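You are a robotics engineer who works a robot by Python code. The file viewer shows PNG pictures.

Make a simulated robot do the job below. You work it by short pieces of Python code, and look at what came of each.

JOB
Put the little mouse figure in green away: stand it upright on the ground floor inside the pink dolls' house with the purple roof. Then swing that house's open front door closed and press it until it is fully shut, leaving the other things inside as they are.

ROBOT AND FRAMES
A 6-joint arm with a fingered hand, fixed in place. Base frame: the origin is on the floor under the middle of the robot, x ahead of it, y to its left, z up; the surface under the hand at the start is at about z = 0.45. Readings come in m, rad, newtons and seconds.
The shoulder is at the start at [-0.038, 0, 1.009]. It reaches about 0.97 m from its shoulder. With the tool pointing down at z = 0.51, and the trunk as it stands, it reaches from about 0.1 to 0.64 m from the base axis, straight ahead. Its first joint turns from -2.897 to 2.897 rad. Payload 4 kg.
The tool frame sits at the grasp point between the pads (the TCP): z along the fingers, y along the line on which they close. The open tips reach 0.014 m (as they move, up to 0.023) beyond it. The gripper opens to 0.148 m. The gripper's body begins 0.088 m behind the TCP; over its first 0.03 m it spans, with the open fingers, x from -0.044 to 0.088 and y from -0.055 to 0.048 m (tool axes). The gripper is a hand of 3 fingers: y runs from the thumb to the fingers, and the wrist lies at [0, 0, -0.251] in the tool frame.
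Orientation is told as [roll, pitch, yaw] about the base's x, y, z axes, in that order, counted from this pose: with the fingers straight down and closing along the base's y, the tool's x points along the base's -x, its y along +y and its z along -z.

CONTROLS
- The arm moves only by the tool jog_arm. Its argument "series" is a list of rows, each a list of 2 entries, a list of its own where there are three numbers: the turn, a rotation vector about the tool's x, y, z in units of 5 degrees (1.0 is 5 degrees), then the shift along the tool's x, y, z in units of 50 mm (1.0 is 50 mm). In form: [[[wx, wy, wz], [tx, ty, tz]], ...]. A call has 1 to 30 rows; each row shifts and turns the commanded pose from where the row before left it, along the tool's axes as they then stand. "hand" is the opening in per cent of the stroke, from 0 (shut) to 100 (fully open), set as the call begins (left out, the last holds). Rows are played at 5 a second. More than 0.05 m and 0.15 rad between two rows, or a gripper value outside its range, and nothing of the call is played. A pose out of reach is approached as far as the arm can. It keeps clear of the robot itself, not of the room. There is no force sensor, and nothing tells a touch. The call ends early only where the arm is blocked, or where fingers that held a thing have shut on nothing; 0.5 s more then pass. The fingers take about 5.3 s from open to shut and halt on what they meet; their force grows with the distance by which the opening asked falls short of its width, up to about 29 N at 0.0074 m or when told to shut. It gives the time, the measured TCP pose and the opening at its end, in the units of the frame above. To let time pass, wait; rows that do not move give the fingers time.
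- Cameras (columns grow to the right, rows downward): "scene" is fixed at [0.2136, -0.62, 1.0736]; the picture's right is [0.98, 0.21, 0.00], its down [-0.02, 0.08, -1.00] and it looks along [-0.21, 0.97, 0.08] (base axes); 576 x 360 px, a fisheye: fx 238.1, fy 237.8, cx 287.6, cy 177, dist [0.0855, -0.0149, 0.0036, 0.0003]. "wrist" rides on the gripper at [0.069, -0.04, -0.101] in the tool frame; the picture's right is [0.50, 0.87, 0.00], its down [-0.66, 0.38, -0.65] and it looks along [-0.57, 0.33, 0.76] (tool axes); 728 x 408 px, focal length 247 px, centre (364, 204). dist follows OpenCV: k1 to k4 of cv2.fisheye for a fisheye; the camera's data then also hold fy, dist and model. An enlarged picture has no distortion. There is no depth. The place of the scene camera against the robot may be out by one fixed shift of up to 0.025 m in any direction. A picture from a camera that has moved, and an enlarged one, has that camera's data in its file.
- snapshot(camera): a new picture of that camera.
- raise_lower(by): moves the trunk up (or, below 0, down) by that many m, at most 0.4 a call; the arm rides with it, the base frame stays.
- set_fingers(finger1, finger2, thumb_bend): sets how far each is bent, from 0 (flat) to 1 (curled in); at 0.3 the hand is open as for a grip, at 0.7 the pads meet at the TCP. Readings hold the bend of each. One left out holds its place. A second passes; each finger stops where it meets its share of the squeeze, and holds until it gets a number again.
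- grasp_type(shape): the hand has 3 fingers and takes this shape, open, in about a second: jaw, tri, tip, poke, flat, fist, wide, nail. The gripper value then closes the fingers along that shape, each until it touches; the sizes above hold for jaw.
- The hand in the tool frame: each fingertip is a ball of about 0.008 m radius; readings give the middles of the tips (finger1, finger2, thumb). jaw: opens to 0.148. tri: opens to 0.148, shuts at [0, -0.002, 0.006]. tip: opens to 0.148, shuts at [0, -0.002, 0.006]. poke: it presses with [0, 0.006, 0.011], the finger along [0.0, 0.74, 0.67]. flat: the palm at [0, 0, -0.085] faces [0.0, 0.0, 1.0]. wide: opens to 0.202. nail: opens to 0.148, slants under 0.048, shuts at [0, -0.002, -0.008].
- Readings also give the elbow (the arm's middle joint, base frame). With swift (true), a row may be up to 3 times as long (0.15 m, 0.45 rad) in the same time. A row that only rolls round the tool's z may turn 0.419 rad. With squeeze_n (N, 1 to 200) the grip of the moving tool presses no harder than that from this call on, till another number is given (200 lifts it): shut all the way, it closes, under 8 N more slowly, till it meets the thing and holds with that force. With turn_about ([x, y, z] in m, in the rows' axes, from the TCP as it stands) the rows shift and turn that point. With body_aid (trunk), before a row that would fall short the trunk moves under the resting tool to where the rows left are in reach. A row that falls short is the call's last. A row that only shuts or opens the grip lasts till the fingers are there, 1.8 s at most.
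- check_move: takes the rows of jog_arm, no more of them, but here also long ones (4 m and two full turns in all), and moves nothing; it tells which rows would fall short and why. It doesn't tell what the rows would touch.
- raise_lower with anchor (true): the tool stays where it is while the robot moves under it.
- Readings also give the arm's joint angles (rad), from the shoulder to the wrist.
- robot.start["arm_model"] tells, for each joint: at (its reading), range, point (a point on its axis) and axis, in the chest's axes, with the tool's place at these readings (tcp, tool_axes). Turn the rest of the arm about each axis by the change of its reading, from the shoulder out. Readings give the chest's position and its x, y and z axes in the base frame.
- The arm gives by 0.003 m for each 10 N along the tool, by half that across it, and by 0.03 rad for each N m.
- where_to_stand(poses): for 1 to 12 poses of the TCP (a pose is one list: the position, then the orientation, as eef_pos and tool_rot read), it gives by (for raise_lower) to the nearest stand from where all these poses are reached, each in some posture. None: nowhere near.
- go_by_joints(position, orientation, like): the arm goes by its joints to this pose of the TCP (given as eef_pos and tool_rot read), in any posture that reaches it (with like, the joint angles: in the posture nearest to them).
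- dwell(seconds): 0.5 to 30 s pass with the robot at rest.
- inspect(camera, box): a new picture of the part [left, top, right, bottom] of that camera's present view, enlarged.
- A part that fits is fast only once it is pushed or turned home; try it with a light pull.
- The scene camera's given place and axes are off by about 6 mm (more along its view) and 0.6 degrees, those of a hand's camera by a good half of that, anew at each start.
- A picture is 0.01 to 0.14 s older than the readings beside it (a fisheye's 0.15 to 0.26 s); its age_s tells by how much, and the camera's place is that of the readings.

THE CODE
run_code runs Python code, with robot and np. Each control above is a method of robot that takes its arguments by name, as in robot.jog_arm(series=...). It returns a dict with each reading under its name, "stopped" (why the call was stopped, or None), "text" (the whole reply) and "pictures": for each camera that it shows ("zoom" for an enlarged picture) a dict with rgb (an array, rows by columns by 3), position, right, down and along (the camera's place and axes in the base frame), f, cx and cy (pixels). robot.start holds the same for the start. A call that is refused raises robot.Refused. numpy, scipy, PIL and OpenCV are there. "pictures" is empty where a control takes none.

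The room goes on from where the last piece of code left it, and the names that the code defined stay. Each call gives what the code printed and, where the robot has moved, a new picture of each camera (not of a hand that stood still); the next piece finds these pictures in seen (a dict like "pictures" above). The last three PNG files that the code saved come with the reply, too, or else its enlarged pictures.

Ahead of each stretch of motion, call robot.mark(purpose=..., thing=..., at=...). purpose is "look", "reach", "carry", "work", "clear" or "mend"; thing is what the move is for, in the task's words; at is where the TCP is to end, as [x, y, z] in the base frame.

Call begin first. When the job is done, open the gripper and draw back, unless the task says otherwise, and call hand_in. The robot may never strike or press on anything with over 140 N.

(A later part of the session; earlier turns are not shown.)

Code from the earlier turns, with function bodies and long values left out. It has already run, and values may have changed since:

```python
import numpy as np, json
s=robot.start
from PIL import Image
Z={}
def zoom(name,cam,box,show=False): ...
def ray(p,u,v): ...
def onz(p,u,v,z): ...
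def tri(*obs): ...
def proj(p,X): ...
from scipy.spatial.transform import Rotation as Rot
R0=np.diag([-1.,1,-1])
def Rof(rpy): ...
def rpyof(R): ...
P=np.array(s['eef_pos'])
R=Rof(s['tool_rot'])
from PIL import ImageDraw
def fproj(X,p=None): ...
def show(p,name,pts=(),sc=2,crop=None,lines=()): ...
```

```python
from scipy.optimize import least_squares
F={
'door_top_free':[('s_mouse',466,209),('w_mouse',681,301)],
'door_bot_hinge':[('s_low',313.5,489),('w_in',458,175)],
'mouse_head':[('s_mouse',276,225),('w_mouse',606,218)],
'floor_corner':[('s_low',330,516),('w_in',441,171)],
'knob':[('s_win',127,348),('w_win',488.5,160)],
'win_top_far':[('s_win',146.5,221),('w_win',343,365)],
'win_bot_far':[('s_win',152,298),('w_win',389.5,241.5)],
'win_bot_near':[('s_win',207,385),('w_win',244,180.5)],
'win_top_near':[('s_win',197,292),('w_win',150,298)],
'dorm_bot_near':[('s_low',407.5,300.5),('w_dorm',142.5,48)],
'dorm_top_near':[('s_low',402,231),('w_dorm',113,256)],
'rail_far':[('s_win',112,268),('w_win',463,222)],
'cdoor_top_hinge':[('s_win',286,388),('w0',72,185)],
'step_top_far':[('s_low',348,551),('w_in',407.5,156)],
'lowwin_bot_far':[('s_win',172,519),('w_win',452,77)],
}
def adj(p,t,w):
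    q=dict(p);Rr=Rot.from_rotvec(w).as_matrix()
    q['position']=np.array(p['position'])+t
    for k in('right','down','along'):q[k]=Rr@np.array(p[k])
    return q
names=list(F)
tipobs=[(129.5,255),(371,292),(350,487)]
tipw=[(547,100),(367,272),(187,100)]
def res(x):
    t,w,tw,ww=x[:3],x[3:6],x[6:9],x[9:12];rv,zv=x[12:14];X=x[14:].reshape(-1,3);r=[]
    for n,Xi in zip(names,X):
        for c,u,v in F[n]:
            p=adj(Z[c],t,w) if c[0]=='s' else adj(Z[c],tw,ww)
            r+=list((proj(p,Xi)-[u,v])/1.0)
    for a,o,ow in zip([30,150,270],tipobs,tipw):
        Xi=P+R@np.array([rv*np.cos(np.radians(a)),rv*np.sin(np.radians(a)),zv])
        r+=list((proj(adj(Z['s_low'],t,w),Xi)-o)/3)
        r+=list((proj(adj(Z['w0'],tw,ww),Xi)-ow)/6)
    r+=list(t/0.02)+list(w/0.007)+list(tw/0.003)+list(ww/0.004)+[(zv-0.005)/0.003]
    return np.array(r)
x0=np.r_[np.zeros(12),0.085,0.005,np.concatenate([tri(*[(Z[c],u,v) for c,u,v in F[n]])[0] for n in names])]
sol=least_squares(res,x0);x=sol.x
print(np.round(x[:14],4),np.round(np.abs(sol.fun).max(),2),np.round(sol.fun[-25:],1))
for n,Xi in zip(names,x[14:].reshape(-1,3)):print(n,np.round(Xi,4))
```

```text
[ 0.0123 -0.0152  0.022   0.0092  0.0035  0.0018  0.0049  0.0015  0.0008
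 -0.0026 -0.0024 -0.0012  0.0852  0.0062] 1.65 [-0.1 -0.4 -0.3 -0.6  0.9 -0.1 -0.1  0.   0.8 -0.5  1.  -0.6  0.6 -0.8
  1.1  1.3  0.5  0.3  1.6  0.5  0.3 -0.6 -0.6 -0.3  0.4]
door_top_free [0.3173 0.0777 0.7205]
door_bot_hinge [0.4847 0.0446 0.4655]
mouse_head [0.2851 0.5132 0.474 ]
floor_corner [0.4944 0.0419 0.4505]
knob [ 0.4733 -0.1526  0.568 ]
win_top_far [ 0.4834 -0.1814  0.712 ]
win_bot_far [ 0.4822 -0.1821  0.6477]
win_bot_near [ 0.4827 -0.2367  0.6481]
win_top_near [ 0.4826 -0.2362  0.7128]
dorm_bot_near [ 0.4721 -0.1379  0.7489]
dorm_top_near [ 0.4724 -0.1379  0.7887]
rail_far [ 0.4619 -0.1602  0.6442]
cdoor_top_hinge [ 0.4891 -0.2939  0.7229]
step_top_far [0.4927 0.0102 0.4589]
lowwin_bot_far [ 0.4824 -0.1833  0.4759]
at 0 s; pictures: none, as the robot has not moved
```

```python
cal=x[:12].copy()
def C(n):
    return adj(Z[n],cal[:3],cal[3:6]) if n[0]=='s' else adj(Z[n],cal[6:9],cal[9:12])
def onplane(p,u,v,ax,val):
    o,d=ray(p,u,v); return np.round(o+d*(val-o[ax])/d[ax],4)
for nm,uv in dict(legRn=(424,688),legLn=(297,662)).items(): print(nm,onplane(C('s_wide'),uv[0]/2,uv[1]/2,2,0.0))
print('w legs',onplane(C('w0'),672,42,2,0.0),onplane(C('w0'),710,82,2,0.0))
for y in(0.34,0.38,0.42,0.46): print(y,onplane(C('s_mouse'),115,57,1,y),onplane(C('s_mouse'),198,190,1,y))
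for z in(0.44,0.445,0.45): print('mouse base',z,onplane(C('s_mouse'),278,307,2,z),onplane(C('w_mouse'),548,178,2,z))
print('table edge',onplane(C('s_wide'),251,575,2,0.445),onplane(C('s_mouse'),250,400,2,0.445),onplane(C('w0'),482,4,2,0.445),onplane(C('w_mouse'),560,133,2,0.445))
for nm,uv in dict(chair1=(489,332),chair2=(537,355),tab1=(601,368),tab2=(714,424),fl_l=(461,117),fl_r=(882,342)).items(): print(nm,onplane(C('w_in'),uv[0]/2,uv[1]/2,2,0.458))
print('upper floor',onplane(C('w_in'),490,331,0,0.496),onplane(C('w_in'),216,208,0,0.496))
zoom('s_chair','scene',[275,295,360,360]);zoom('s_m2','scene',[338,316,358,336]);zoom('w_m2','wrist',[660,180,712,220])
```

```text
legRn [0.2277 0.6113 0.    ]
legLn [-0.0072  0.6121  0.    ]
w legs [-0.0085  0.6216  0.    ] [-0.0188  0.8502  0.    ]
0.34 [0.2122 0.34   0.6271] [0.2451 0.34   0.5778]
0.38 [0.2117 0.38   0.6079] [0.2458 0.38   0.5565]
0.42 [0.2111 0.42   0.5887] [0.2466 0.42   0.5353]
0.46 [0.2105 0.46   0.5695] [0.2474 0.46   0.5141]
mouse base 0.44 [0.2846 0.5067 0.44  ] [0.2846 0.5103 0.44  ]
mouse base 0.445 [0.2842 0.498  0.445 ] [0.2852 0.5015 0.445 ]
mouse base 0.45 [0.2837 0.4893 0.45  ] [0.2858 0.4927 0.45  ]
table edge [ 0.2671 -0.1796  0.445 ] [0.2673 0.4269 0.445 ] [ 0.2694 -0.0583  0.445 ] [0.2671 0.4685 0.445 ]
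chair1 [ 0.554  -0.0789  0.458 ]
chair2 [ 0.5539 -0.0603  0.458 ]
tab1 [ 0.5476 -0.0387  0.458 ]
tab2 [0.5479 0.0084 0.458 ]
fl_l [ 0.4916 -0.1226  0.458 ]
fl_r [0.4911 0.0374 0.458 ]
upper floor [0.496  0.0396 0.5986] [ 0.496  -0.1202  0.5996]
s_chair {'position': array([ 0.2136, -0.62  ,  1.0736]), 'right': array([0.9778, 0.2097, 0.    ]), 'down': array([-0.0176,  0.082 , -0.9965]), 'along': array([-0.209 ,  0.9743,  0.0839]), 'f': np.float64(1330.5), 'cx': np.float64(83.1), 'cy': np.float64(-688.1), 'age_s': np.float64(0.184), 'rgb': (576, 576, 3)}
s_m2 {'position': array([ 0.2136, -0.62  ,  1.0736]), 'right': array([0.9778, 0.2097, 0.    ]), 'down': array([-0.0176,  0.082 , -0.9965]), 'along': array([-0.209 ,  0.9743,  0.0839]), 'f': np.float64(2148.8), 'cx': np.float64(-333.4), 'cy': np.float64(-1243.1), 'age_s': np.float64(0.184), 'rgb': (576, 576, 3)}
w_m2 {'position': array([ 0.3247, -0.1905,  0.8371]), 'right': array([-0.5003,  0.8658, -0.0021]), 'down': array([0.6544, 0.3798, 0.6539]), 'along': array([ 0.5669,  0.3258, -0.7566]), 'f': np.float64(2521.5), 'cx': np.float64(-2920.4), 'cy': np.float64(244.8), 'age_s': np.float64(0.123), 'rgb': (408, 728, 3)}
at 0 s; pictures: 020_zoom.png, 021_zoom.png, 022_zoom.png
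```

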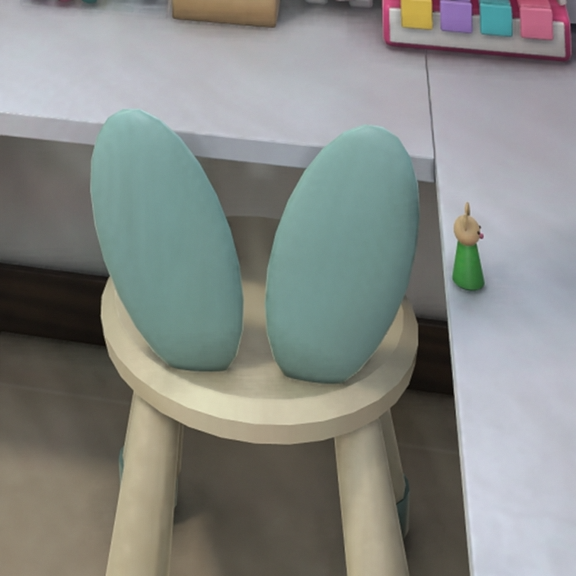

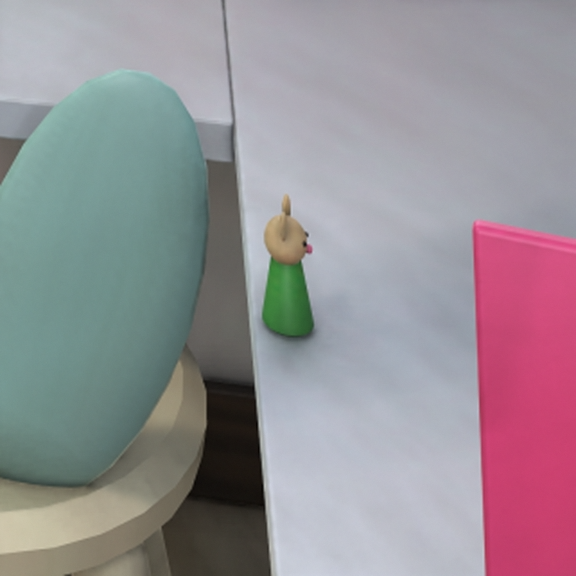

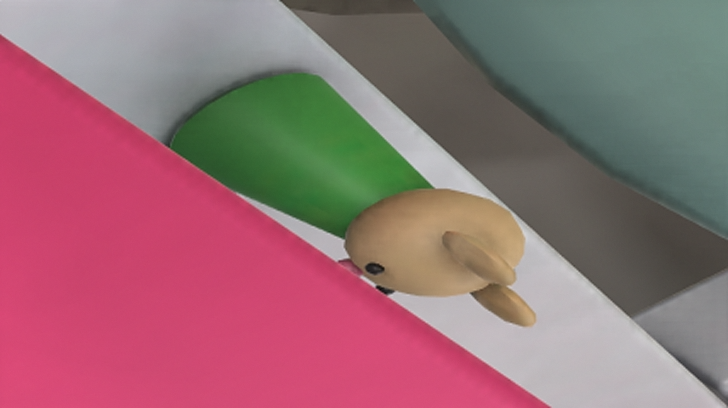

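```python
AM=robot.start['arm_model']
at=np.array(AM['at']);pts=np.array(AM['point']);axs=np.array(AM['axis']);rng=np.array(AM['range'])
state=dict(robot.start)
def fk(q,st=None,full=False):
    st=st or state
    Rc=np.array(st['chest axes']).T;pc=np.array(st['chest position'])
    Rm=np.eye(3);t=np.zeros(3);J=[]
    for i in range(7):
        J.append(pc+Rc@(Rm@pts[i]+t))
        if i==2: continue
        Ri=Rot.from_rotvec(axs[i]/np.linalg.norm(axs[i])*(q[i]-at[i])).as_matrix()
        t=t+Rm@(pts[i]-Ri@pts[i]);Rm=Rm@Ri
    p=pc+Rc@(Rm@np.array(AM['tcp'])+t);Rt=Rc@Rm@np.array(AM['tool_axes']).T
    Rt=Rot.from_matrix(Rt).as_matrix()
    return (p,Rt,np.array(J)) if full else (p,Rt)
print(fk(np.array(state['joint angles']),full=True))
```

```text
(array([ 0.39439773, -0.14997424,  0.73643079]), array([[-9.99997881e-01, -5.83650853e-04, -1.97438292e-03],
       [-5.85563354e-04,  9.99999360e-01,  9.68218208e-04],
       [ 1.97381655e-03,  9.69372282e-04, -9.99997582e-01]]), array([[-0.070025  ,  0.        ,  0.844653  ],
       [-0.037664  ,  0.        ,  1.009004  ],
       [ 0.03096894, -0.01770559,  1.09613552],
       [ 0.21843985, -0.06999531,  1.27574861],
       [ 0.29688481, -0.10240542,  1.19529397],
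       [ 0.39491037, -0.15021689,  0.98705811],
       [ 0.394765  , -0.1501492 ,  0.91713977]]))
at 0 s; pictures: none, as the robot has not moved
```

```python
idx=[0,1,3,4,5,6]
def ik(p,Rt,q0,st=None):
    q0=np.array(q0,float)
    def f(v):
        q=q0.copy();q[idx]=v;pp,RR=fk(q,st)
        return np.r_[pp-p,0.3*Rot.from_matrix(RR@Rt.T).as_rotvec(),1e-4*(v-q0[idx])]
    so=least_squares(f,np.clip(q0[idx],rng[idx,0]+1e-6,rng[idx,1]-1e-6),bounds=(rng[idx,0],rng[idx,1]))
    q=q0.copy();q[idx]=so.x;return q,np.linalg.norm(so.fun[:6])
def ori(az,tilt,roll=0):
    # tool z leans by tilt from straight down toward azimuth az; roll 0: thumb on top
    return Rot.from_euler('z',az,degrees=True).as_matrix()@Rot.from_euler('y',-tilt,degrees=True).as_matrix()@Rot.from_euler('z',90+roll,degrees=True).as_matrix()@R0
np.set_printoptions(precision=3,suppress=True,linewidth=160)
print(ori(0,55))
q0=np.array(state['joint angles'])
for nm,p,Rt in [('pick',[0.285,0.495,0.487],ori(0,55)),('over',[0.40,0.06,0.80],ori(0,55)),('pre',[0.42,-0.04,0.56],ori(0,55)),('place',[0.518,-0.04,0.497],ori(0,55))]:
    out=[]
    for q5 in(-2,-1,0,1,2):
      for q6 in(-1,1):
        for q7 in(-2,0,2):
            q,e=ik(np.array(p),Rt,[0,0.7,0,2,q5,q6,q7])
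            if e<1e-3 and not any(np.abs(q-o).max()<0.05 for o in out): out.append(q)
    print(nm,out if out else (q,e))
print(robot.where_to_stand(poses=[[0.285,0.495,0.487]+list(rpyof(ori(0,55))),[0.42,-0.04,0.56]+list(rpyof(ori(0,55))),[0.518,-0.04,0.497]+list(rpyof(ori(0,55))),[0.40,0.06,0.80]+list(rpyof(ori(0,55)))])['text'])
```

```text
[[-0.    -0.574  0.819]
 [-1.     0.     0.   ]
 [-0.    -0.819 -0.574]]
pick [array([-1.208,  1.569,  0.   ,  1.22 , -1.762,  1.057, -0.38 ]), array([-1.207,  1.569,  0.   ,  1.22 ,  1.38 , -1.056,  2.761])]
over (array([0.047, 0.397, 0.   , 2.566, 2.862, 0.929, 0.142]), np.float64(0.0696334974683911))
pre (array([ 0.223,  1.223,  0.   ,  2.18 ,  2.862,  1.41 , -0.046]), np.float64(0.02434190438336263))
place (array([0.176, 1.333, 0.   , 1.775, 2.862, 1.121, 0.05 ]), np.float64(0.029412295921704072))
by: None
at 0 s; pictures: scene, wrist
```

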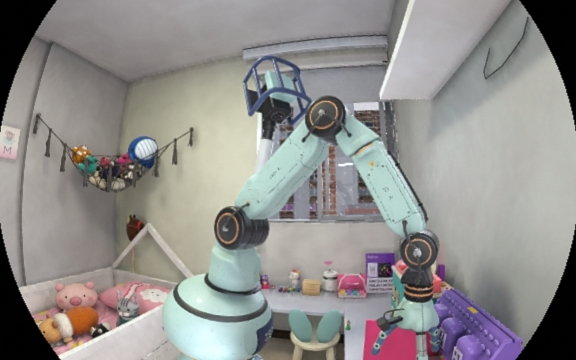

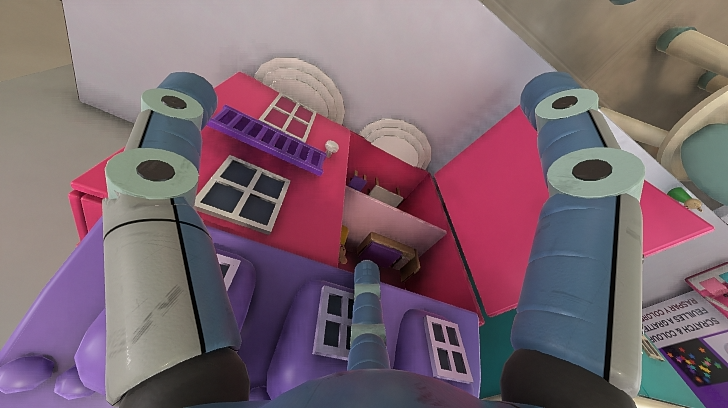

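```python
for az in(-14,-17,-20,-23,-26):
    for b in(0,0.09):
        Rt=ori(az,55);p=np.array([0.521,-0.068,0.497])-b*np.array([np.cos(np.radians(az)),np.sin(np.radians(az)),-0.3])*1
        q,e=ik(p,Rt,[0,1.3,0,1.8,-2.7,1.1,0]);print(az,b,q,round(e,4),fk(q,full=True)[2][5])
Rg=ori(0,55);pg=np.array([0.225,0.495,0.56])
qg,e=ik(pg,Rg,[-1.2,1.5,0,1.2,-1.7,1,-0.4]);print(qg,e)
for u in np.linspace(0,1,11):
    p,Rt,J=fk(q0+(qg-q0)*u,full=True);print(round(u,1),p,Rt[:,2],J[5],J[3])
```

```text
-14 0 [ 0.     1.332  0.     1.761 -2.862  1.101  0.014] 0.0161 [ 0.326 -0.     0.64 ]
-14 0.09 [-0.047  1.301  0.     2.054 -2.862  1.356  0.101] 0.0104 [0.236 0.016 0.667]
-17 0 [ 0.007  1.331  0.     1.762 -2.862  1.099  0.041] 0.0043 [ 0.326 -0.003  0.641]
-17 0.09 [-0.054  1.297  0.     2.05  -2.843  1.343  0.128] 0.0 [0.239 0.018 0.668]
-20 0 [-0.005  1.33   0.     1.756 -2.815  1.091  0.053] 0.0 [0.328 0.002 0.641]
-20 0.09 [-0.096  1.293  0.     2.037 -2.758  1.317  0.149] 0.0 [0.244 0.033 0.668]
-23 0 [-0.028  1.33   0.     1.744 -2.741  1.078  0.054] 0.0 [0.332 0.012 0.641]
-23 0.09 [-0.136  1.288  0.     2.019 -2.675  1.288  0.165] 0.0 [0.249 0.047 0.668]
-26 0 [-0.05   1.33   0.     1.73  -2.666  1.064  0.052] 0.0 [0.336 0.022 0.641]
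-26 0.09 [-0.172  1.284  0.     1.999 -2.592  1.256  0.174] 0.0 [0.256 0.061 0.668]
[-1.342  1.382  0.     1.475 -1.667  1.108 -0.31 ] 2.166019878893909e-08
0.0 [ 0.394 -0.15   0.736] [-0.002  0.001 -1.   ] [ 0.395 -0.15   0.987] [ 0.218 -0.07   1.276]
0.1 [ 0.394 -0.088  0.703] [-0.121 -0.035 -0.992] [ 0.425 -0.079  0.952] [ 0.249 -0.04   1.249]
0.2 [ 0.389 -0.032  0.674] [-0.203 -0.127 -0.971] [ 0.44  -0.001  0.917] [ 0.273 -0.     1.222]
0.3 [0.383 0.019 0.648] [-0.224 -0.254 -0.941] [0.439 0.083 0.884] [0.286 0.047 1.195]
0.4 [0.378 0.069 0.626] [-0.174 -0.39  -0.904] [0.421 0.167 0.853] [0.289 0.101 1.167]
0.5 [0.373 0.123 0.607] [-0.053 -0.501 -0.864] [0.387 0.248 0.824] [0.278 0.156 1.141]
0.6 [0.368 0.183 0.591] [ 0.126 -0.559 -0.819] [0.336 0.323 0.796] [0.255 0.211 1.115]
0.7 [0.356 0.252 0.578] [ 0.337 -0.542 -0.77 ] [0.271 0.388 0.771] [0.219 0.263 1.091]
0.8 [0.332 0.33  0.568] [ 0.546 -0.437 -0.714] [0.195 0.44  0.747] [0.172 0.307 1.068]
0.9 [0.29  0.413 0.562] [ 0.718 -0.251 -0.65 ] [0.11  0.476 0.725] [0.115 0.342 1.046]
1.0 [0.225 0.495 0.56 ] [ 0.819 -0.    -0.574] [0.02  0.495 0.704] [0.052 0.365 1.025]
at 0 s; pictures: none, as the robot has not moved
```

```python
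def O(az,tilt,roll=0): return ori(az,tilt,-120+roll)   # finger2 on top, camera below
print(O(0,52)@np.array([-0.071,0.041,0]),O(0,52)@np.array([0.069,-0.04,-0.101]))
for nm,p,Rt,g in [('pick',[0.285,0.495,0.487],O(0,52),[-1.2,1.5,0,1.2,1.4,-1,-1.4]),('over',[0.40,0.06,0.80],O(-50,52),[-.6,.6,0,2.4,1.4,-1,-1.4]),('pre',[0.42,-0.05,0.56],O(0,52),[0,1.2,0,2,0,-1,-1]),('place',[0.52,-0.055,0.497],O(0,52),[0,1.2,0,2,0,-1,-1]),('door0',[0.335,0.09,0.53],O(-80,52),[-.6,1.2,0,2,2,-1,-1]),('door1',[0.475,-0.105,0.53],O(0,58),[0,1.2,0,2,0,-1,-1])]:
    q,e=ik(np.array(p),Rt,g);print(nm,q,round(e,4),fk(q,full=True)[2][5])
from scipy.interpolate import CubicSpline, PchipInterpolator
from scipy.spatial.transform import Slerp, RotationSpline
def cur(): return np.array(state['eef_pos']),Rof(state['tool_rot'])
def upd(r):
    for k,v in r.items():
        if k not in('pictures',): state[k]=v
    print(r['text']);return r
def prof(n,a=0.25):
    t=(np.arange(n)+0.5)/n;v=np.minimum(1,np.minimum(t,1-t)/a);v=np.sin(v*np.pi/2)
    return np.cumsum(v)/v.sum()
def spline(keys,n,a=0.25):
    Ps=np.array([k[0] for k in keys],float);Rs=Rot.from_matrix([k[1] for k in keys])
    d=np.hypot(np.linalg.norm(np.diff(Ps,axis=0),axis=1),0.2*(Rs[:-1].inv()*Rs[1:]).magnitude())
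    u=np.r_[0,np.cumsum(d)]/d.sum()
    cs=CubicSpline(u,Ps,bc_type='natural');rv=CubicSpline(u,(Rs[0].inv()*Rs).as_rotvec(),bc_type='natural')
    return [(cs(t),(Rs[0]*Rot.from_rotvec(rv(t))).as_matrix()) for t in prof(n,a)]
def rows(poses,start=None):
    p,Rt=start or cur();out=[]
    for p2,R2 in poses:
        out.append([(Rot.from_matrix(Rt.T@R2).as_rotvec()/np.radians(5)).tolist(),(Rt.T@(np.array(p2)-p)/0.05).tolist()]);p,Rt=np.array(p2),R2
    return out
def trace(poses,step=2):
    q=np.array(state['joint angles'])
    for i,(p,Rt) in enumerate(poses):
        q,e=ik(np.array(p),Rt,q)
        if i%step==0 or i==len(poses)-1: print(i,np.array(p),q,round(e,4),'wrist',fk(q,full=True)[2][5])
    rw=rows(poses);print('max step',max(np.linalg.norm(r[1]) for r in rw)*0.05,max(np.linalg.norm(r[0]) for r in rw)*np.radians(5))
    return q
path1=spline([cur(),([0.368,-0.08,0.772],O(27,1)),([0.335,0.05,0.785],O(22,4)),([0.305,0.20,0.76],O(17,8))],15)
q1=trace(path1)
Rg=O(0,52);pg=np.array([0.215,0.495,0.55])
qg,e=ik(pg,Rg,[-1.2,1.5,0,1.2,1.4,-1,-1.4]);print(qg,e)
for u in np.linspace(0,1,11):
    p,Rt,J=fk(q1+(qg-q1)*u,full=True);print(round(u,1),p,Rt[:,2],J[5])
print(robot.check_move(series=rows(path1))['text'])
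for xx in (0.42,0.46,0.5): print(onplane(C('s_wide'),286,138,0,xx),onplane(C('w_door'),590,400,0,xx))
```

```text
[0.05  0.    0.065] [-0.129 -0.    -0.001]
pick [-1.197  1.538  0.     1.247  1.395 -1.004 -1.442] 0.0 [0.088 0.495 0.641]
over [-0.59   0.497  0.     2.251  1.608 -1.006 -1.335] 0.0 [0.273 0.211 0.954]
pre [ 0.159  1.184  0.     2.196 -0.145 -1.338 -1.086] 0.0 [ 0.223 -0.05   0.714]
place [ 0.129  1.304  0.     1.789 -0.133 -1.053 -1.04 ] 0.0 [ 0.323 -0.055  0.651]
door0 [-0.624  1.271  0.     1.635  2.021 -1.043 -1.072] 0.0 [0.301 0.284 0.684]
door1 [ 0.283  1.293  0.     1.941 -0.274 -1.296 -1.074] 0.0 [ 0.262 -0.105  0.663]
0 [ 0.393 -0.145  0.739] [ 0.328  0.483  0.     1.997  0.139  0.481 -2.013] 0.0 wrist [ 0.393 -0.145  0.99 ]
2 [ 0.378 -0.108  0.76 ] [ 0.263  0.393  0.     2.09   0.127  0.468 -1.911] 0.0 wrist [ 0.376 -0.109  1.01 ]
4 [ 0.36  -0.055  0.779] [ 0.15   0.293  0.     2.195  0.101  0.442 -1.738] 0.0 wrist [ 0.354 -0.057  1.03 ]
6 [0.345 0.004 0.786] [ 0.003  0.235  0.     2.274  0.053  0.393 -1.512] 0.0 wrist [ 0.334 -0.001  1.037]
8 [0.332 0.064 0.784] [-0.165  0.222  0.     2.322 -0.048  0.331 -1.217] 0.0 wrist [0.314 0.057 1.034]
10 [0.32  0.123 0.776] [-0.339  0.248  0.     2.337 -0.234  0.276 -0.836] 0.0 wrist [0.296 0.114 1.025]
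12 [0.309 0.177 0.765] [-0.495  0.3    0.     2.321 -0.48   0.249 -0.415] 0.0 wrist [0.279 0.167 1.013]
14 [0.305 0.2   0.76 ] [-0.559  0.328  0.     2.305 -0.589  0.248 -0.235] 0.0 wrist [0.272 0.19  1.008]
max step 0.030715491299771497 0.023418629488222088
[-1.346  1.382  0.     1.478  1.496 -1.059 -1.364] 1.754541023005748e-08
0.0 [0.305 0.2   0.76 ] [ 0.133  0.041 -0.99 ] [0.272 0.19  1.008]
0.1 [0.308 0.276 0.74 ] [ 0.136  0.185 -0.973] [0.274 0.23  0.984]
0.2 [0.312 0.347 0.723] [ 0.167  0.303 -0.938] [0.27  0.271 0.958]
0.3 [0.315 0.41  0.707] [ 0.222  0.391 -0.893] [0.259 0.312 0.931]
0.4 [0.315 0.462 0.689] [ 0.298  0.442 -0.846] [0.241 0.351 0.901]
0.5 [0.313 0.502 0.669] [ 0.389  0.455 -0.801] [0.216 0.388 0.87 ]
0.6 [0.307 0.528 0.647] [ 0.486  0.429 -0.761] [0.185 0.42  0.838]
0.7 [0.295 0.54  0.623] [ 0.581  0.367 -0.727] [0.149 0.448 0.806]
0.8 [0.275 0.538 0.598] [ 0.667  0.27  -0.694] [0.108 0.47  0.772]
0.9 [0.249 0.523 0.573] [ 0.738  0.146 -0.659] [0.064 0.486 0.738]
1.0 [0.215 0.495 0.55 ] [ 0.788 -0.    -0.616] [0.018 0.495 0.704]
every row is in reach
fingertips at the last pose, as now bent (base frame): [[0.246, 0.256, 0.748], [0.383, 0.223, 0.765], [0.287, 0.12, 0.748]]
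[0.42  0.219 0.854] [0.42  0.208 0.729]
[0.46  0.395 0.804] [0.46  0.384 0.681]
[0.5   0.571 0.754] [0.5   0.56  0.633]
at 0 s; pictures: scene, wrist
```

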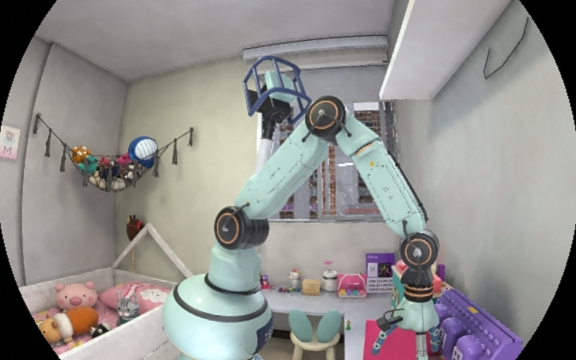

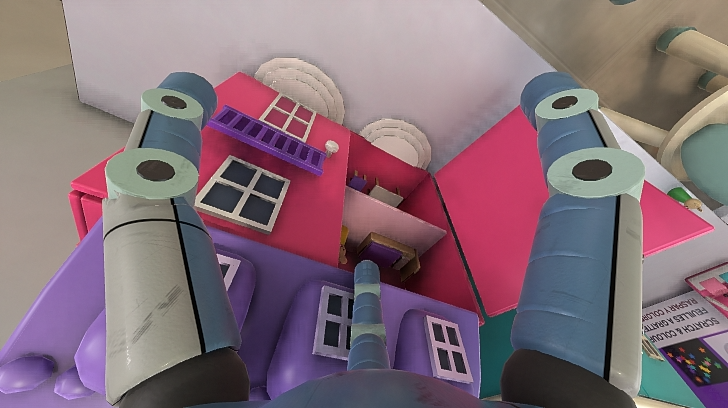

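```python
def ikp(p,w,q0):
    def f(v):
        q=np.array([v[0],v[1],0,v[2],*w]);return fk(q)[0]-p
    v=least_squares(f,np.array(q0)[[0,1,3]]).x;return np.array([v[0],v[1],0,v[2],*w])
n=15
pp=spline([cur(),([0.365,-0.08,0.772],R),([0.335,0.04,0.787],R),([0.31,0.18,0.765],R)],n)
w1=np.array([0.7,0.17,-1.75]);path1=[];q=q0
for (p,_),u in zip(pp,prof(n)):
    q=ikp(p,q0[4:]+(w1-q0[4:])*u,q);path1.append((p,fk(q)[1]))
q1=trace(path1)
print(path1[-1][1])
for u in np.linspace(0,1,11):
    p,Rt,J=fk(q1+(qg-q1)*u,full=True);print(round(u,1),p,Rt[:,2],J[5])
def wcam(p,Rt):
    return dict(position=p+Rt@np.array([0.069,-0.04,-0.101]),right=Rt@np.array([.5,.866,0]),down=Rt@np.array([-.656,.379,-.653]),along=Rt@np.array([-.566,.327,.757]),f=247.2,cx=364,cy=204)
print(proj(wcam(*path1[-1]),[0.285,0.495,0.48]),proj(wcam(pg,Rg),[0.285,0.495,0.48]))
print(robot.check_move(series=rows(path1))['text'])
```

```text
0 [ 0.393 -0.145  0.739] [ 0.331  0.484  0.     1.997  0.147  0.48  -2.02 ] 0.0 wrist [ 0.392 -0.146  0.99 ]
2 [ 0.377 -0.111  0.758] [ 0.288  0.392  0.     2.105  0.214  0.442 -1.988] 0.0 wrist [ 0.369 -0.118  1.009]
4 [ 0.359 -0.061  0.778] [ 0.206  0.285  0.     2.23   0.305  0.391 -1.943] 0.0 wrist [ 0.34  -0.077  1.027]
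6 [ 0.345 -0.006  0.787] [ 0.092  0.22   0.     2.318  0.396  0.34  -1.899] 0.0 wrist [ 0.319 -0.032  1.035]
8 [0.333 0.05  0.786] [-0.042  0.201  0.     2.368  0.487  0.289 -1.854] 0.0 wrist [0.304 0.014 1.033]
10 [0.323 0.106 0.78 ] [-0.183  0.222  0.     2.383  0.579  0.238 -1.809] 0.0 wrist [0.295 0.06  1.024]
12 [0.314 0.158 0.77 ] [-0.315  0.266  0.     2.373  0.664  0.19  -1.768] 0.0 wrist [0.288 0.104 1.013]
14 [0.31  0.18  0.765] [-0.37   0.289  0.     2.362  0.7    0.17  -1.75 ] 0.0 wrist [0.285 0.123 1.008]
max step 0.029013614887905242 0.03918756653806079
[[-0.986  0.133  0.102]
 [ 0.154  0.961  0.228]
 [-0.067  0.241 -0.968]]
0.0 [0.31  0.18  0.765] [ 0.102  0.228 -0.968] [0.285 0.123 1.008]
0.1 [0.339 0.222 0.743] [ 0.18   0.22  -0.959] [0.294 0.167 0.984]
0.2 [0.36  0.266 0.721] [ 0.256  0.207 -0.944] [0.296 0.214 0.957]
0.3 [0.371 0.31  0.697] [ 0.33   0.19  -0.925] [0.288 0.262 0.929]
0.4 [0.373 0.352 0.674] [ 0.402  0.169 -0.9  ] [0.272 0.309 0.899]
0.5 [0.365 0.391 0.65 ] [ 0.472  0.144 -0.87 ] [0.247 0.355 0.869]
0.6 [0.349 0.425 0.628] [ 0.54   0.117 -0.834] [0.213 0.396 0.837]
0.7 [0.324 0.454 0.606] [ 0.606  0.087 -0.791] [0.172 0.432 0.804]
0.8 [0.293 0.475 0.585] [ 0.669  0.057 -0.741] [0.125 0.461 0.771]
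0.9 [0.256 0.489 0.567] [ 0.73   0.028 -0.683] [0.073 0.482 0.738]
1.0 [0.215 0.495 0.55 ] [ 0.788 -0.    -0.616] [0.018 0.495 0.704]
[511.27   82.019] [364.178 104.11 ]
every row is in reach
fingertips at the last pose, as now bent (base frame): [[0.246, 0.231, 0.764], [0.386, 0.209, 0.774], [0.299, 0.102, 0.74]]
at 0 s; pictures: scene, wrist
```

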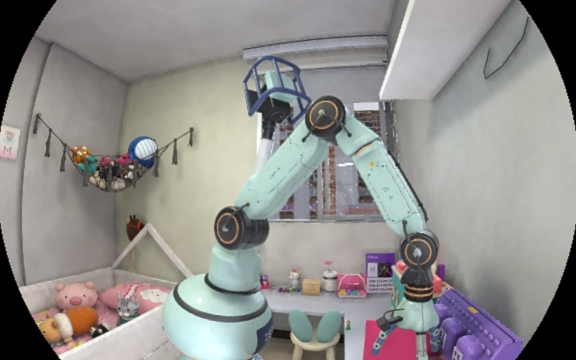

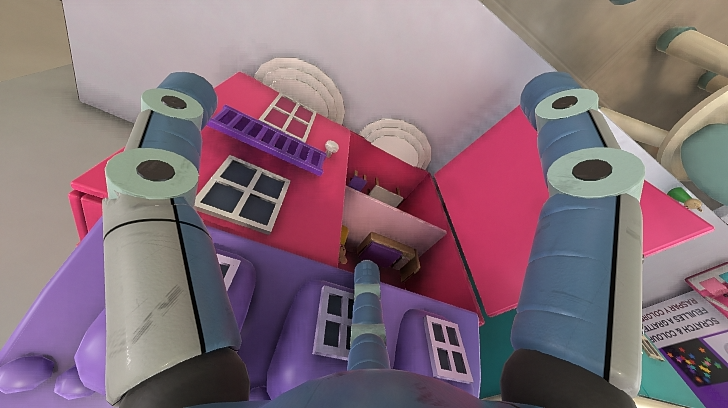

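```python
n=17
pp=spline([cur(),([0.36,-0.08,0.772],R),([0.32,0.05,0.79],R),([0.285,0.21,0.765],R)],n)
w1=np.array([0.5,0.2,-1.65]);path1=[];q=q0
for (p,_),u in zip(pp,prof(n)):
    q=ikp(p,q0[4:]+(w1-q0[4:])*u,q);path1.append((p,fk(q)[1]))
q1=trace(path1,4)
for u in np.linspace(0,1,6):
    p,Rt,J=fk(q1+(qg-q1)*u,full=True);print(round(u,1),p,Rt[:,2],J[5])
robot.mark(purpose='reach',thing='little mouse figure in green',at=[0.285,0.495,0.487])
r=upd(robot.jog_arm(series=rows(path1),hand=30))
print(path1[-1][0],rpyof(path1[-1][1]))
```

```text
0 [ 0.393 -0.146  0.739] [ 0.331  0.486  0.     1.995  0.143  0.481 -2.02 ] 0.0 wrist [ 0.393 -0.147  0.989]
4 [ 0.356 -0.071  0.775] [ 0.214  0.298  0.     2.213  0.228  0.414 -1.932] 0.0 wrist [ 0.345 -0.081  1.025]
8 [0.324 0.035 0.79 ] [-0.022  0.184  0.     2.368  0.332  0.332 -1.824] 0.0 wrist [0.304 0.007 1.039]
12 [0.299 0.144 0.779] [-0.301  0.223  0.     2.391  0.436  0.25  -1.716] 0.0 wrist [0.284 0.097 1.024]
16 [0.285 0.21  0.765] [-0.467  0.296  0.     2.355  0.5    0.2   -1.65 ] 0.0 wrist [0.274 0.154 1.009]
max step 0.028237272270628888 0.024028944987614747
0.0 [0.285 0.21  0.765] [ 0.045  0.224 -0.974] [0.274 0.154 1.009]
0.2 [0.335 0.304 0.723] [ 0.218  0.255 -0.942] [0.28  0.24  0.959]
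0.4 [0.35  0.389 0.678] [ 0.381  0.241 -0.893] [0.255 0.329 0.902]
0.6 [0.332 0.454 0.632] [ 0.532  0.187 -0.826] [0.198 0.407 0.839]
0.8 [0.284 0.491 0.588] [ 0.669  0.102 -0.736] [0.116 0.465 0.772]
1.0 [0.215 0.495 0.55 ] [ 0.788 -0.    -0.616] [0.018 0.495 0.704]
time: 3.8
eef_pos: [0.2838, 0.2082, 0.7657]
tool_rot: [0.216, -0.055, 0.037]
grip_width: 0.0445
shape: jaw
bend: [0.58, 0.58, 0.58]
fingertips: [[0.0257, 0.0152, 0.0058], [-0.0262, 0.015, 0.0048], [0.0005, -0.0296, 0.0063]]
joint angles: [-0.469, 0.295, 0.0, 2.354, 0.456, 0.202, -1.6]
elbow: [0.1561, 0.0651, 1.3242]
joints allow a turn about the tool's z of: [4.712, -1.396]
trunk travel left (down, up): [-0.158, 0.159]
chest position: [-0.0671, -0.0, 1.0148]
chest axes: [[0.9812, 0.0, -0.1932], [0.0, 1.0, 0.0001], [0.1932, 0.0, 0.9812]]
[0.285 0.21  0.765] [ 0.224 -0.056  0.041]
at 4 s; pictures: scene, wrist
```

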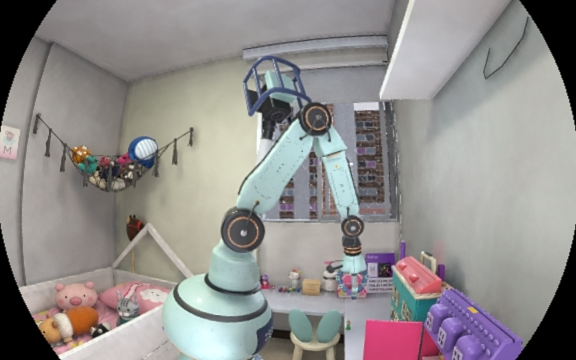

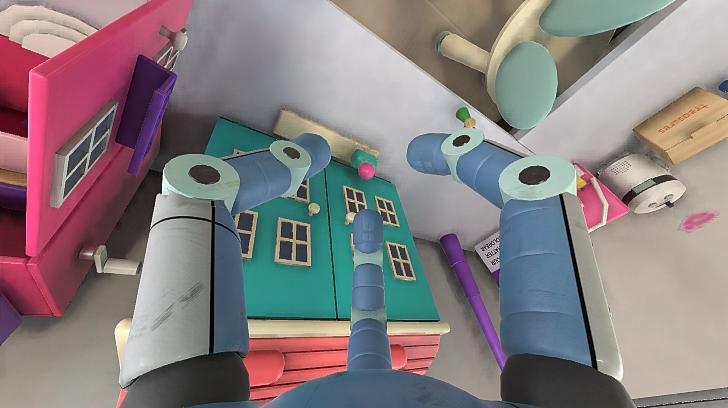

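```python
Z['w1']=seen['wrist'];ST={'1':dict(state)}
zoom('w1_mouse','wrist',[440,98,490,132]);zoom('w1_door','wrist',[0,0,220,330]);zoom('s1_hand','scene',[325,255,385,315]);zoom('s1_house','scene',[350,340,480,360])
show(Z['w1_mouse'],'a',sc=1);show(Z['w1_door'],'b',sc=2);show(Z['s1_house'],'c',sc=2)
```

```text
w1_mouse {'position': array([0.211, 0.146, 0.85 ]), 'right': array([-0.542,  0.825,  0.16 ]), 'down': array([0.606, 0.252, 0.755]), 'along': array([ 0.583,  0.506, -0.636]), 'f': np.float64(2966.5), 'cx': np.float64(-848.0), 'cy': np.float64(1272.0), 'age_s': np.float64(0.127), 'rgb': (408, 728, 3)}
w1_door {'position': array([0.211, 0.146, 0.85 ]), 'right': array([-0.542,  0.825,  0.16 ]), 'down': array([0.606, 0.252, 0.755]), 'along': array([ 0.583,  0.506, -0.636]), 'f': np.float64(305.6), 'cx': np.float64(450.0), 'cy': np.float64(252.2), 'age_s': np.float64(0.127), 'rgb': (408, 728, 3)}
s1_hand {'position': array([ 0.214, -0.62 ,  1.074]), 'right': array([0.978, 0.21 , 0.   ]), 'down': array([-0.018,  0.082, -0.997]), 'along': array([-0.209,  0.974,  0.084]), 'f': np.float64(1755.1), 'cx': np.float64(-267.5), 'cy': np.float64(-595.5), 'age_s': np.float64(0.155), 'rgb': (576, 576, 3)}
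s1_house {'position': array([ 0.214, -0.62 ,  1.074]), 'right': array([0.978, 0.21 , 0.   ]), 'down': array([-0.018,  0.082, -0.997]), 'along': array([-0.209,  0.974,  0.084]), 'f': np.float64(631.3), 'cx': np.float64(-192.5), 'cy': np.float64(-329.4), 'age_s': np.float64(0.155), 'rgb': (576, 576, 3)}
at 4 s; pictures: a.png, b.png, c.png
```

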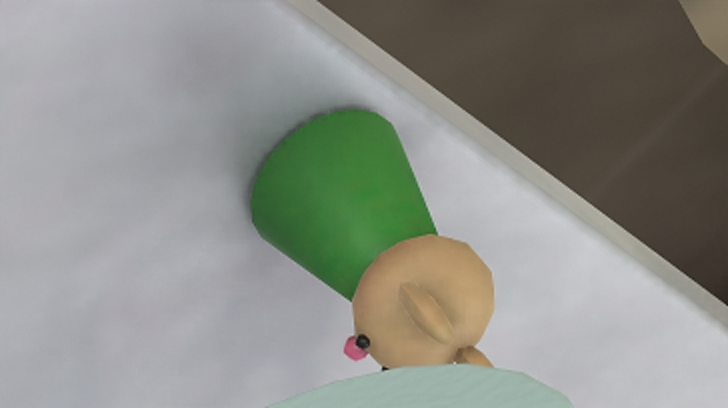

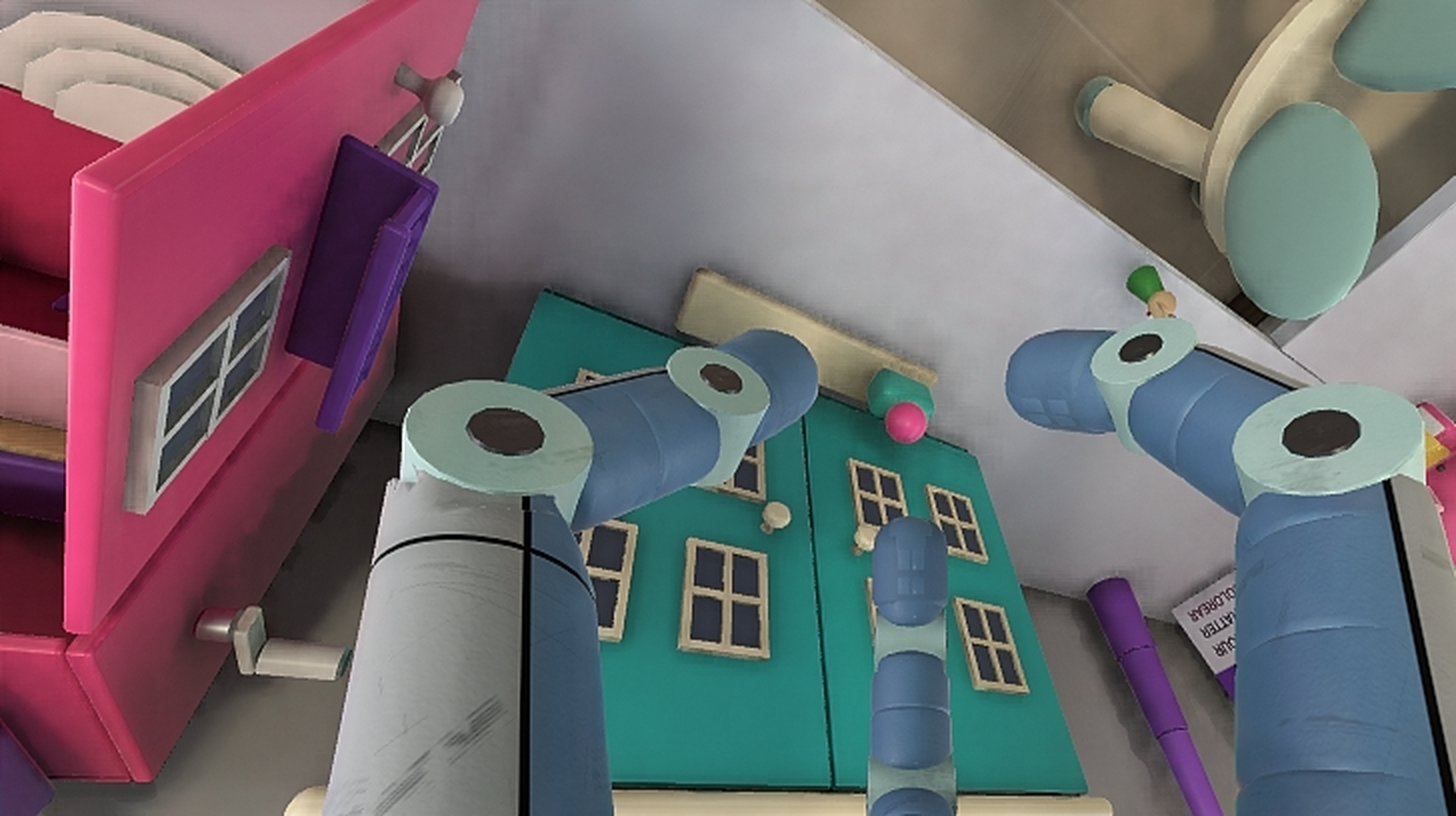

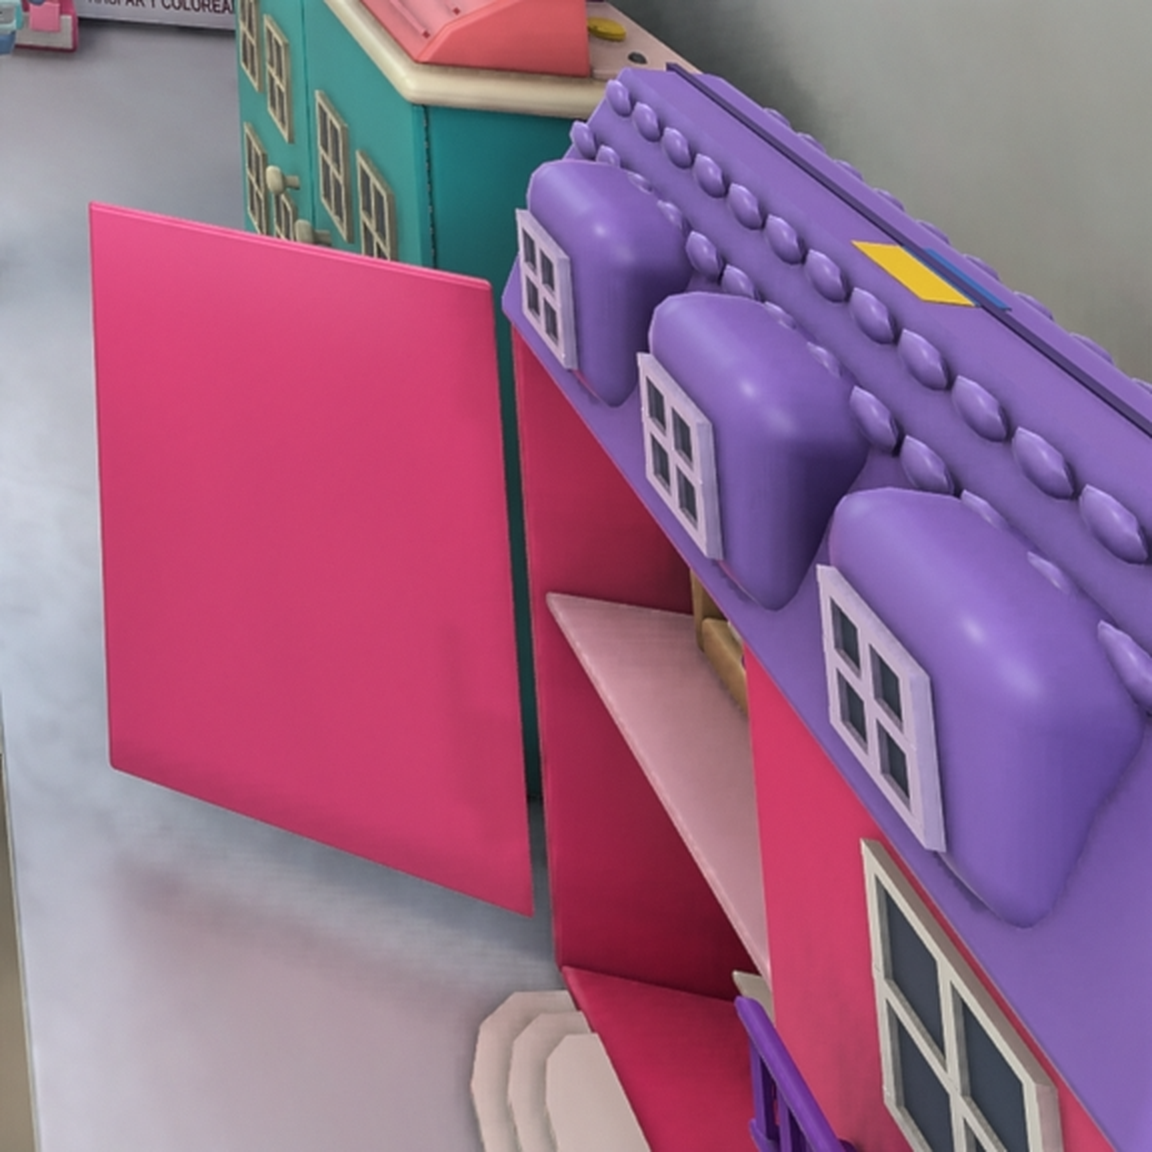

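```python
np.set_printoptions(precision=4,suppress=True,linewidth=160)
F['door_top_free'].append(('w1_door',46.5,93))
F['mouse_head'].append(('w1_mouse',423,302))
F['door_top_hinge']=[('w1_door',39,315),('s1_house',244.5,142),('w_door',321.5,366.5)]
F['step_top_near']=[('w1_door',27,56),('w_in',285.5,90)]
F['teal_knob']=[('w1_door',388,258.5),('s1_house',151.5,117)]
F['upfloor_corner']=[('s1_house',273.5,297),('w_in',490,331)]
F['mouse_nose']=[('w1_mouse',356,348),('s_mouse',299,235),('w_m2',347,268)]
F['mouse_base']=[('w1_mouse',322,170),('s_mouse',278.5,307)]
F['mouse_ear_near']=[('w1_mouse',428,312),('w_m2',481,258),('s_mouse',274,212)]
def adjw(p,t,w):
    B=np.array([p['right'],p['down'],p['along']]).T
    return adj(p,B@t,B@w)
def Cx(n,x): return adj(Z[n],x[:3],x[3:6]) if n[0]=='s' else adjw(Z[n],x[6:9],x[9:12])
def C(n): return Cx(n,cal)
EXTRA=[]
def bundle():
    global cal,PT
    names=list(F)
    def res(x):
        rv,zv=x[12:14];X=x[14:].reshape(-1,3);r=[]
        cams={c:Cx(c,x) for c in set(o[0] for n in names for o in F[n])|{'s_low','w0'}}
        for n,Xi in zip(names,X):
            for c,u,v in F[n]:
                r+=list((proj(cams[c],Xi)-[u,v])/max(0.8,Z[c]['f']*0.0012))
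        for a,o,ow in zip([30,150,270],tipobs,tipw):
            Xi=P+R@np.array([rv*np.cos(np.radians(a)),rv*np.sin(np.radians(a)),zv])
            r+=list((proj(cams['s_low'],Xi)-o)/3)
            r+=list((proj(cams['w0'],Xi)-ow)/6)
        for fn in EXTRA: r+=list(fn(x,dict(zip(names,X))))
        r+=list(x[:3]/0.02)+list(x[3:6]/0.007)+[(x[6]+0.0021)/0.0003]+list(x[7:9]/0.003)+list(x[9:12]/0.004)+[(zv-0.005)/0.003]
        return np.array(r)
    x0=np.r_[np.zeros(12),0.085,0.005,np.concatenate([tri(*[(Z[c],u,v) for c,u,v in F[n]])[0] for n in names])]
    sol=least_squares(res,x0);x=sol.x;cal=x[:12].copy();PT=dict(zip(names,x[14:].reshape(-1,3)))
    print(x[:14],np.round(np.abs(sol.fun).max(),2),np.round(np.sqrt((sol.fun**2).mean()),2))
    for n in names:print(n,PT[n],[np.round(proj(C(c),PT[n])-[u,v],1).tolist() for c,u,v in F[n]])
bundle()
```

```text
[ 0.0146 -0.0115  0.0187  0.0113  0.007   0.0006 -0.0021  0.0044  0.0028  0.0001 -0.0013  0.0013  0.0847  0.006 ] 1.61 0.5
door_top_free [0.318  0.0728 0.7231] [[-0.1, 0.5], [0.0, -0.0], [-0.0, 0.1]]
door_bot_hinge [0.4832 0.0428 0.4688] [[0.1, -0.0], [0.0, -0.1]]
mouse_head [0.286  0.4979 0.4837] [[1.1, 0.1], [0.2, -0.7], [-0.2, 2.0]]
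floor_corner [0.4928 0.04   0.4539] [[-0.1, 0.0], [-0.0, 0.1]]
knob [ 0.4719 -0.1531  0.5703] [[-0.2, 0.1], [-0.0, 0.1]]
win_top_far [ 0.4822 -0.182   0.7128] [[0.5, -0.6], [0.0, -0.3]]
win_bot_far [ 0.4809 -0.1825  0.6492] [[0.6, -0.5], [0.1, -0.3]]
win_bot_near [ 0.4813 -0.2366  0.6495] [[-0.4, 0.3], [-0.1, 0.2]]
win_top_near [ 0.4814 -0.2363  0.7135] [[0.1, -0.1], [0.0, -0.1]]
dorm_bot_near [ 0.4714 -0.1389  0.7494] [[-0.4, 0.7], [0.1, 0.4]]
dorm_top_near [ 0.4718 -0.139   0.7888] [[0.2, -0.7], [-0.1, -0.3]]
rail_far [ 0.4608 -0.1608  0.6458] [[-0.2, 0.2], [-0.0, 0.1]]
cdoor_top_hinge [ 0.4877 -0.2934  0.7234] [[-0.1, 0.1], [-0.0, 0.1]]
step_top_far [0.491  0.0085 0.4623] [[-0.1, 0.0], [-0.0, 0.1]]
lowwin_bot_far [ 0.4805 -0.1833  0.4791] [[0.6, -0.3], [0.2, -0.4]]
door_top_hinge [0.4833 0.0439 0.7222] [[0.0, 0.3], [-0.3, 0.8], [0.1, 0.3]]
step_top_near [ 0.4902 -0.085   0.4625] [[-0.1, 0.6], [0.1, -0.4]]
teal_knob [0.4681 0.2691 0.6171] [[-0.0, -0.9], [0.6, -0.7]]
upfloor_corner [0.4948 0.0372 0.6014] [[-1.0, 1.0], [-0.1, 0.8]]
mouse_nose [0.2962 0.4952 0.4825] [[0.6, -2.9], [0.7, -1.4], [-0.8, 1.8]]
mouse_base [0.285  0.4954 0.4481] [[-0.2, 0.4], [-0.8, 0.2]]
mouse_ear_near [0.2842 0.4889 0.4949] [[0.2, -1.6], [-0.7, 1.0], [-0.3, -1.4]]
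at 4 s; pictures: none, as the robot has not moved
```

```python
def totool(p,st):
    Pp,Rt=np.array(st['eef_pos']),Rof(st['tool_rot']);q=dict(p);q['position']=Rt.T@(p['position']-Pp)
    for k in('right','down','along'):q[k]=Rt.T@p[k]
    return q
ST['0']=robot.start
def onfinger(p,u,v,az,h):
    e=np.array([np.cos(np.radians(az)),np.sin(np.radians(az)),0]);nrm=np.array([-e[1],e[0],0])
    o,d=ray(p,u,v);nrm*=np.sign(nrm@o);X=o+d*(h-nrm@o)/(nrm@d);return np.array([X@e,X[2]])
c0=totool(C('w0'),ST['0']);c1=totool(C('w1'),ST['1']);print(c0['position'],c1['position'])
for h in(0.009,0.011):
    print(h,'f1 open',onfinger(c0,592,170,30,h),onfinger(c0,564.5,102.5,30,h),'now',onfinger(c1,535,175,30,h),onfinger(c1,461,141,30,h),onfinger(c1,425,153,30,0))
    print(h,'th open',onfinger(c0,155.5,170,270,h),onfinger(c0,174.5,102,270,h),'now',onfinger(c1,204,174,270,h),onfinger(c1,291,153,270,h),onfinger(c1,312,152,270,0))
Pp,Rt=cur()
show(C('s1_hand'),'a',[Pp+Rt@np.array(t) for t in state['fingertips']],2)
show(C('w1'),'b',[Pp+Rt@np.array(t) for t in state['fingertips']],4,crop=(230,90,520,300))
```

```text
[ 0.0649 -0.0397 -0.1016] [ 0.0648 -0.0381 -0.1   ]
0.009 f1 open [ 0.0685 -0.0491] [ 0.0798 -0.0168] now [ 0.0584 -0.0439] [ 0.0475 -0.0128] [0.033  0.0049]
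0.009 th open [ 0.0683 -0.0491] [ 0.0806 -0.0174] now [ 0.0573 -0.0424] [ 0.0386 -0.014 ] [0.03   0.0087]
0.011 f1 open [ 0.0674 -0.0509] [ 0.0783 -0.0198] now [ 0.0577 -0.0459] [ 0.0471 -0.0159] [0.033  0.0049]
0.011 th open [ 0.0673 -0.0509] [ 0.0791 -0.0204] now [ 0.0566 -0.0444] [ 0.0386 -0.017 ] [0.03   0.0087]
at 4 s; pictures: a.png, b.png
```

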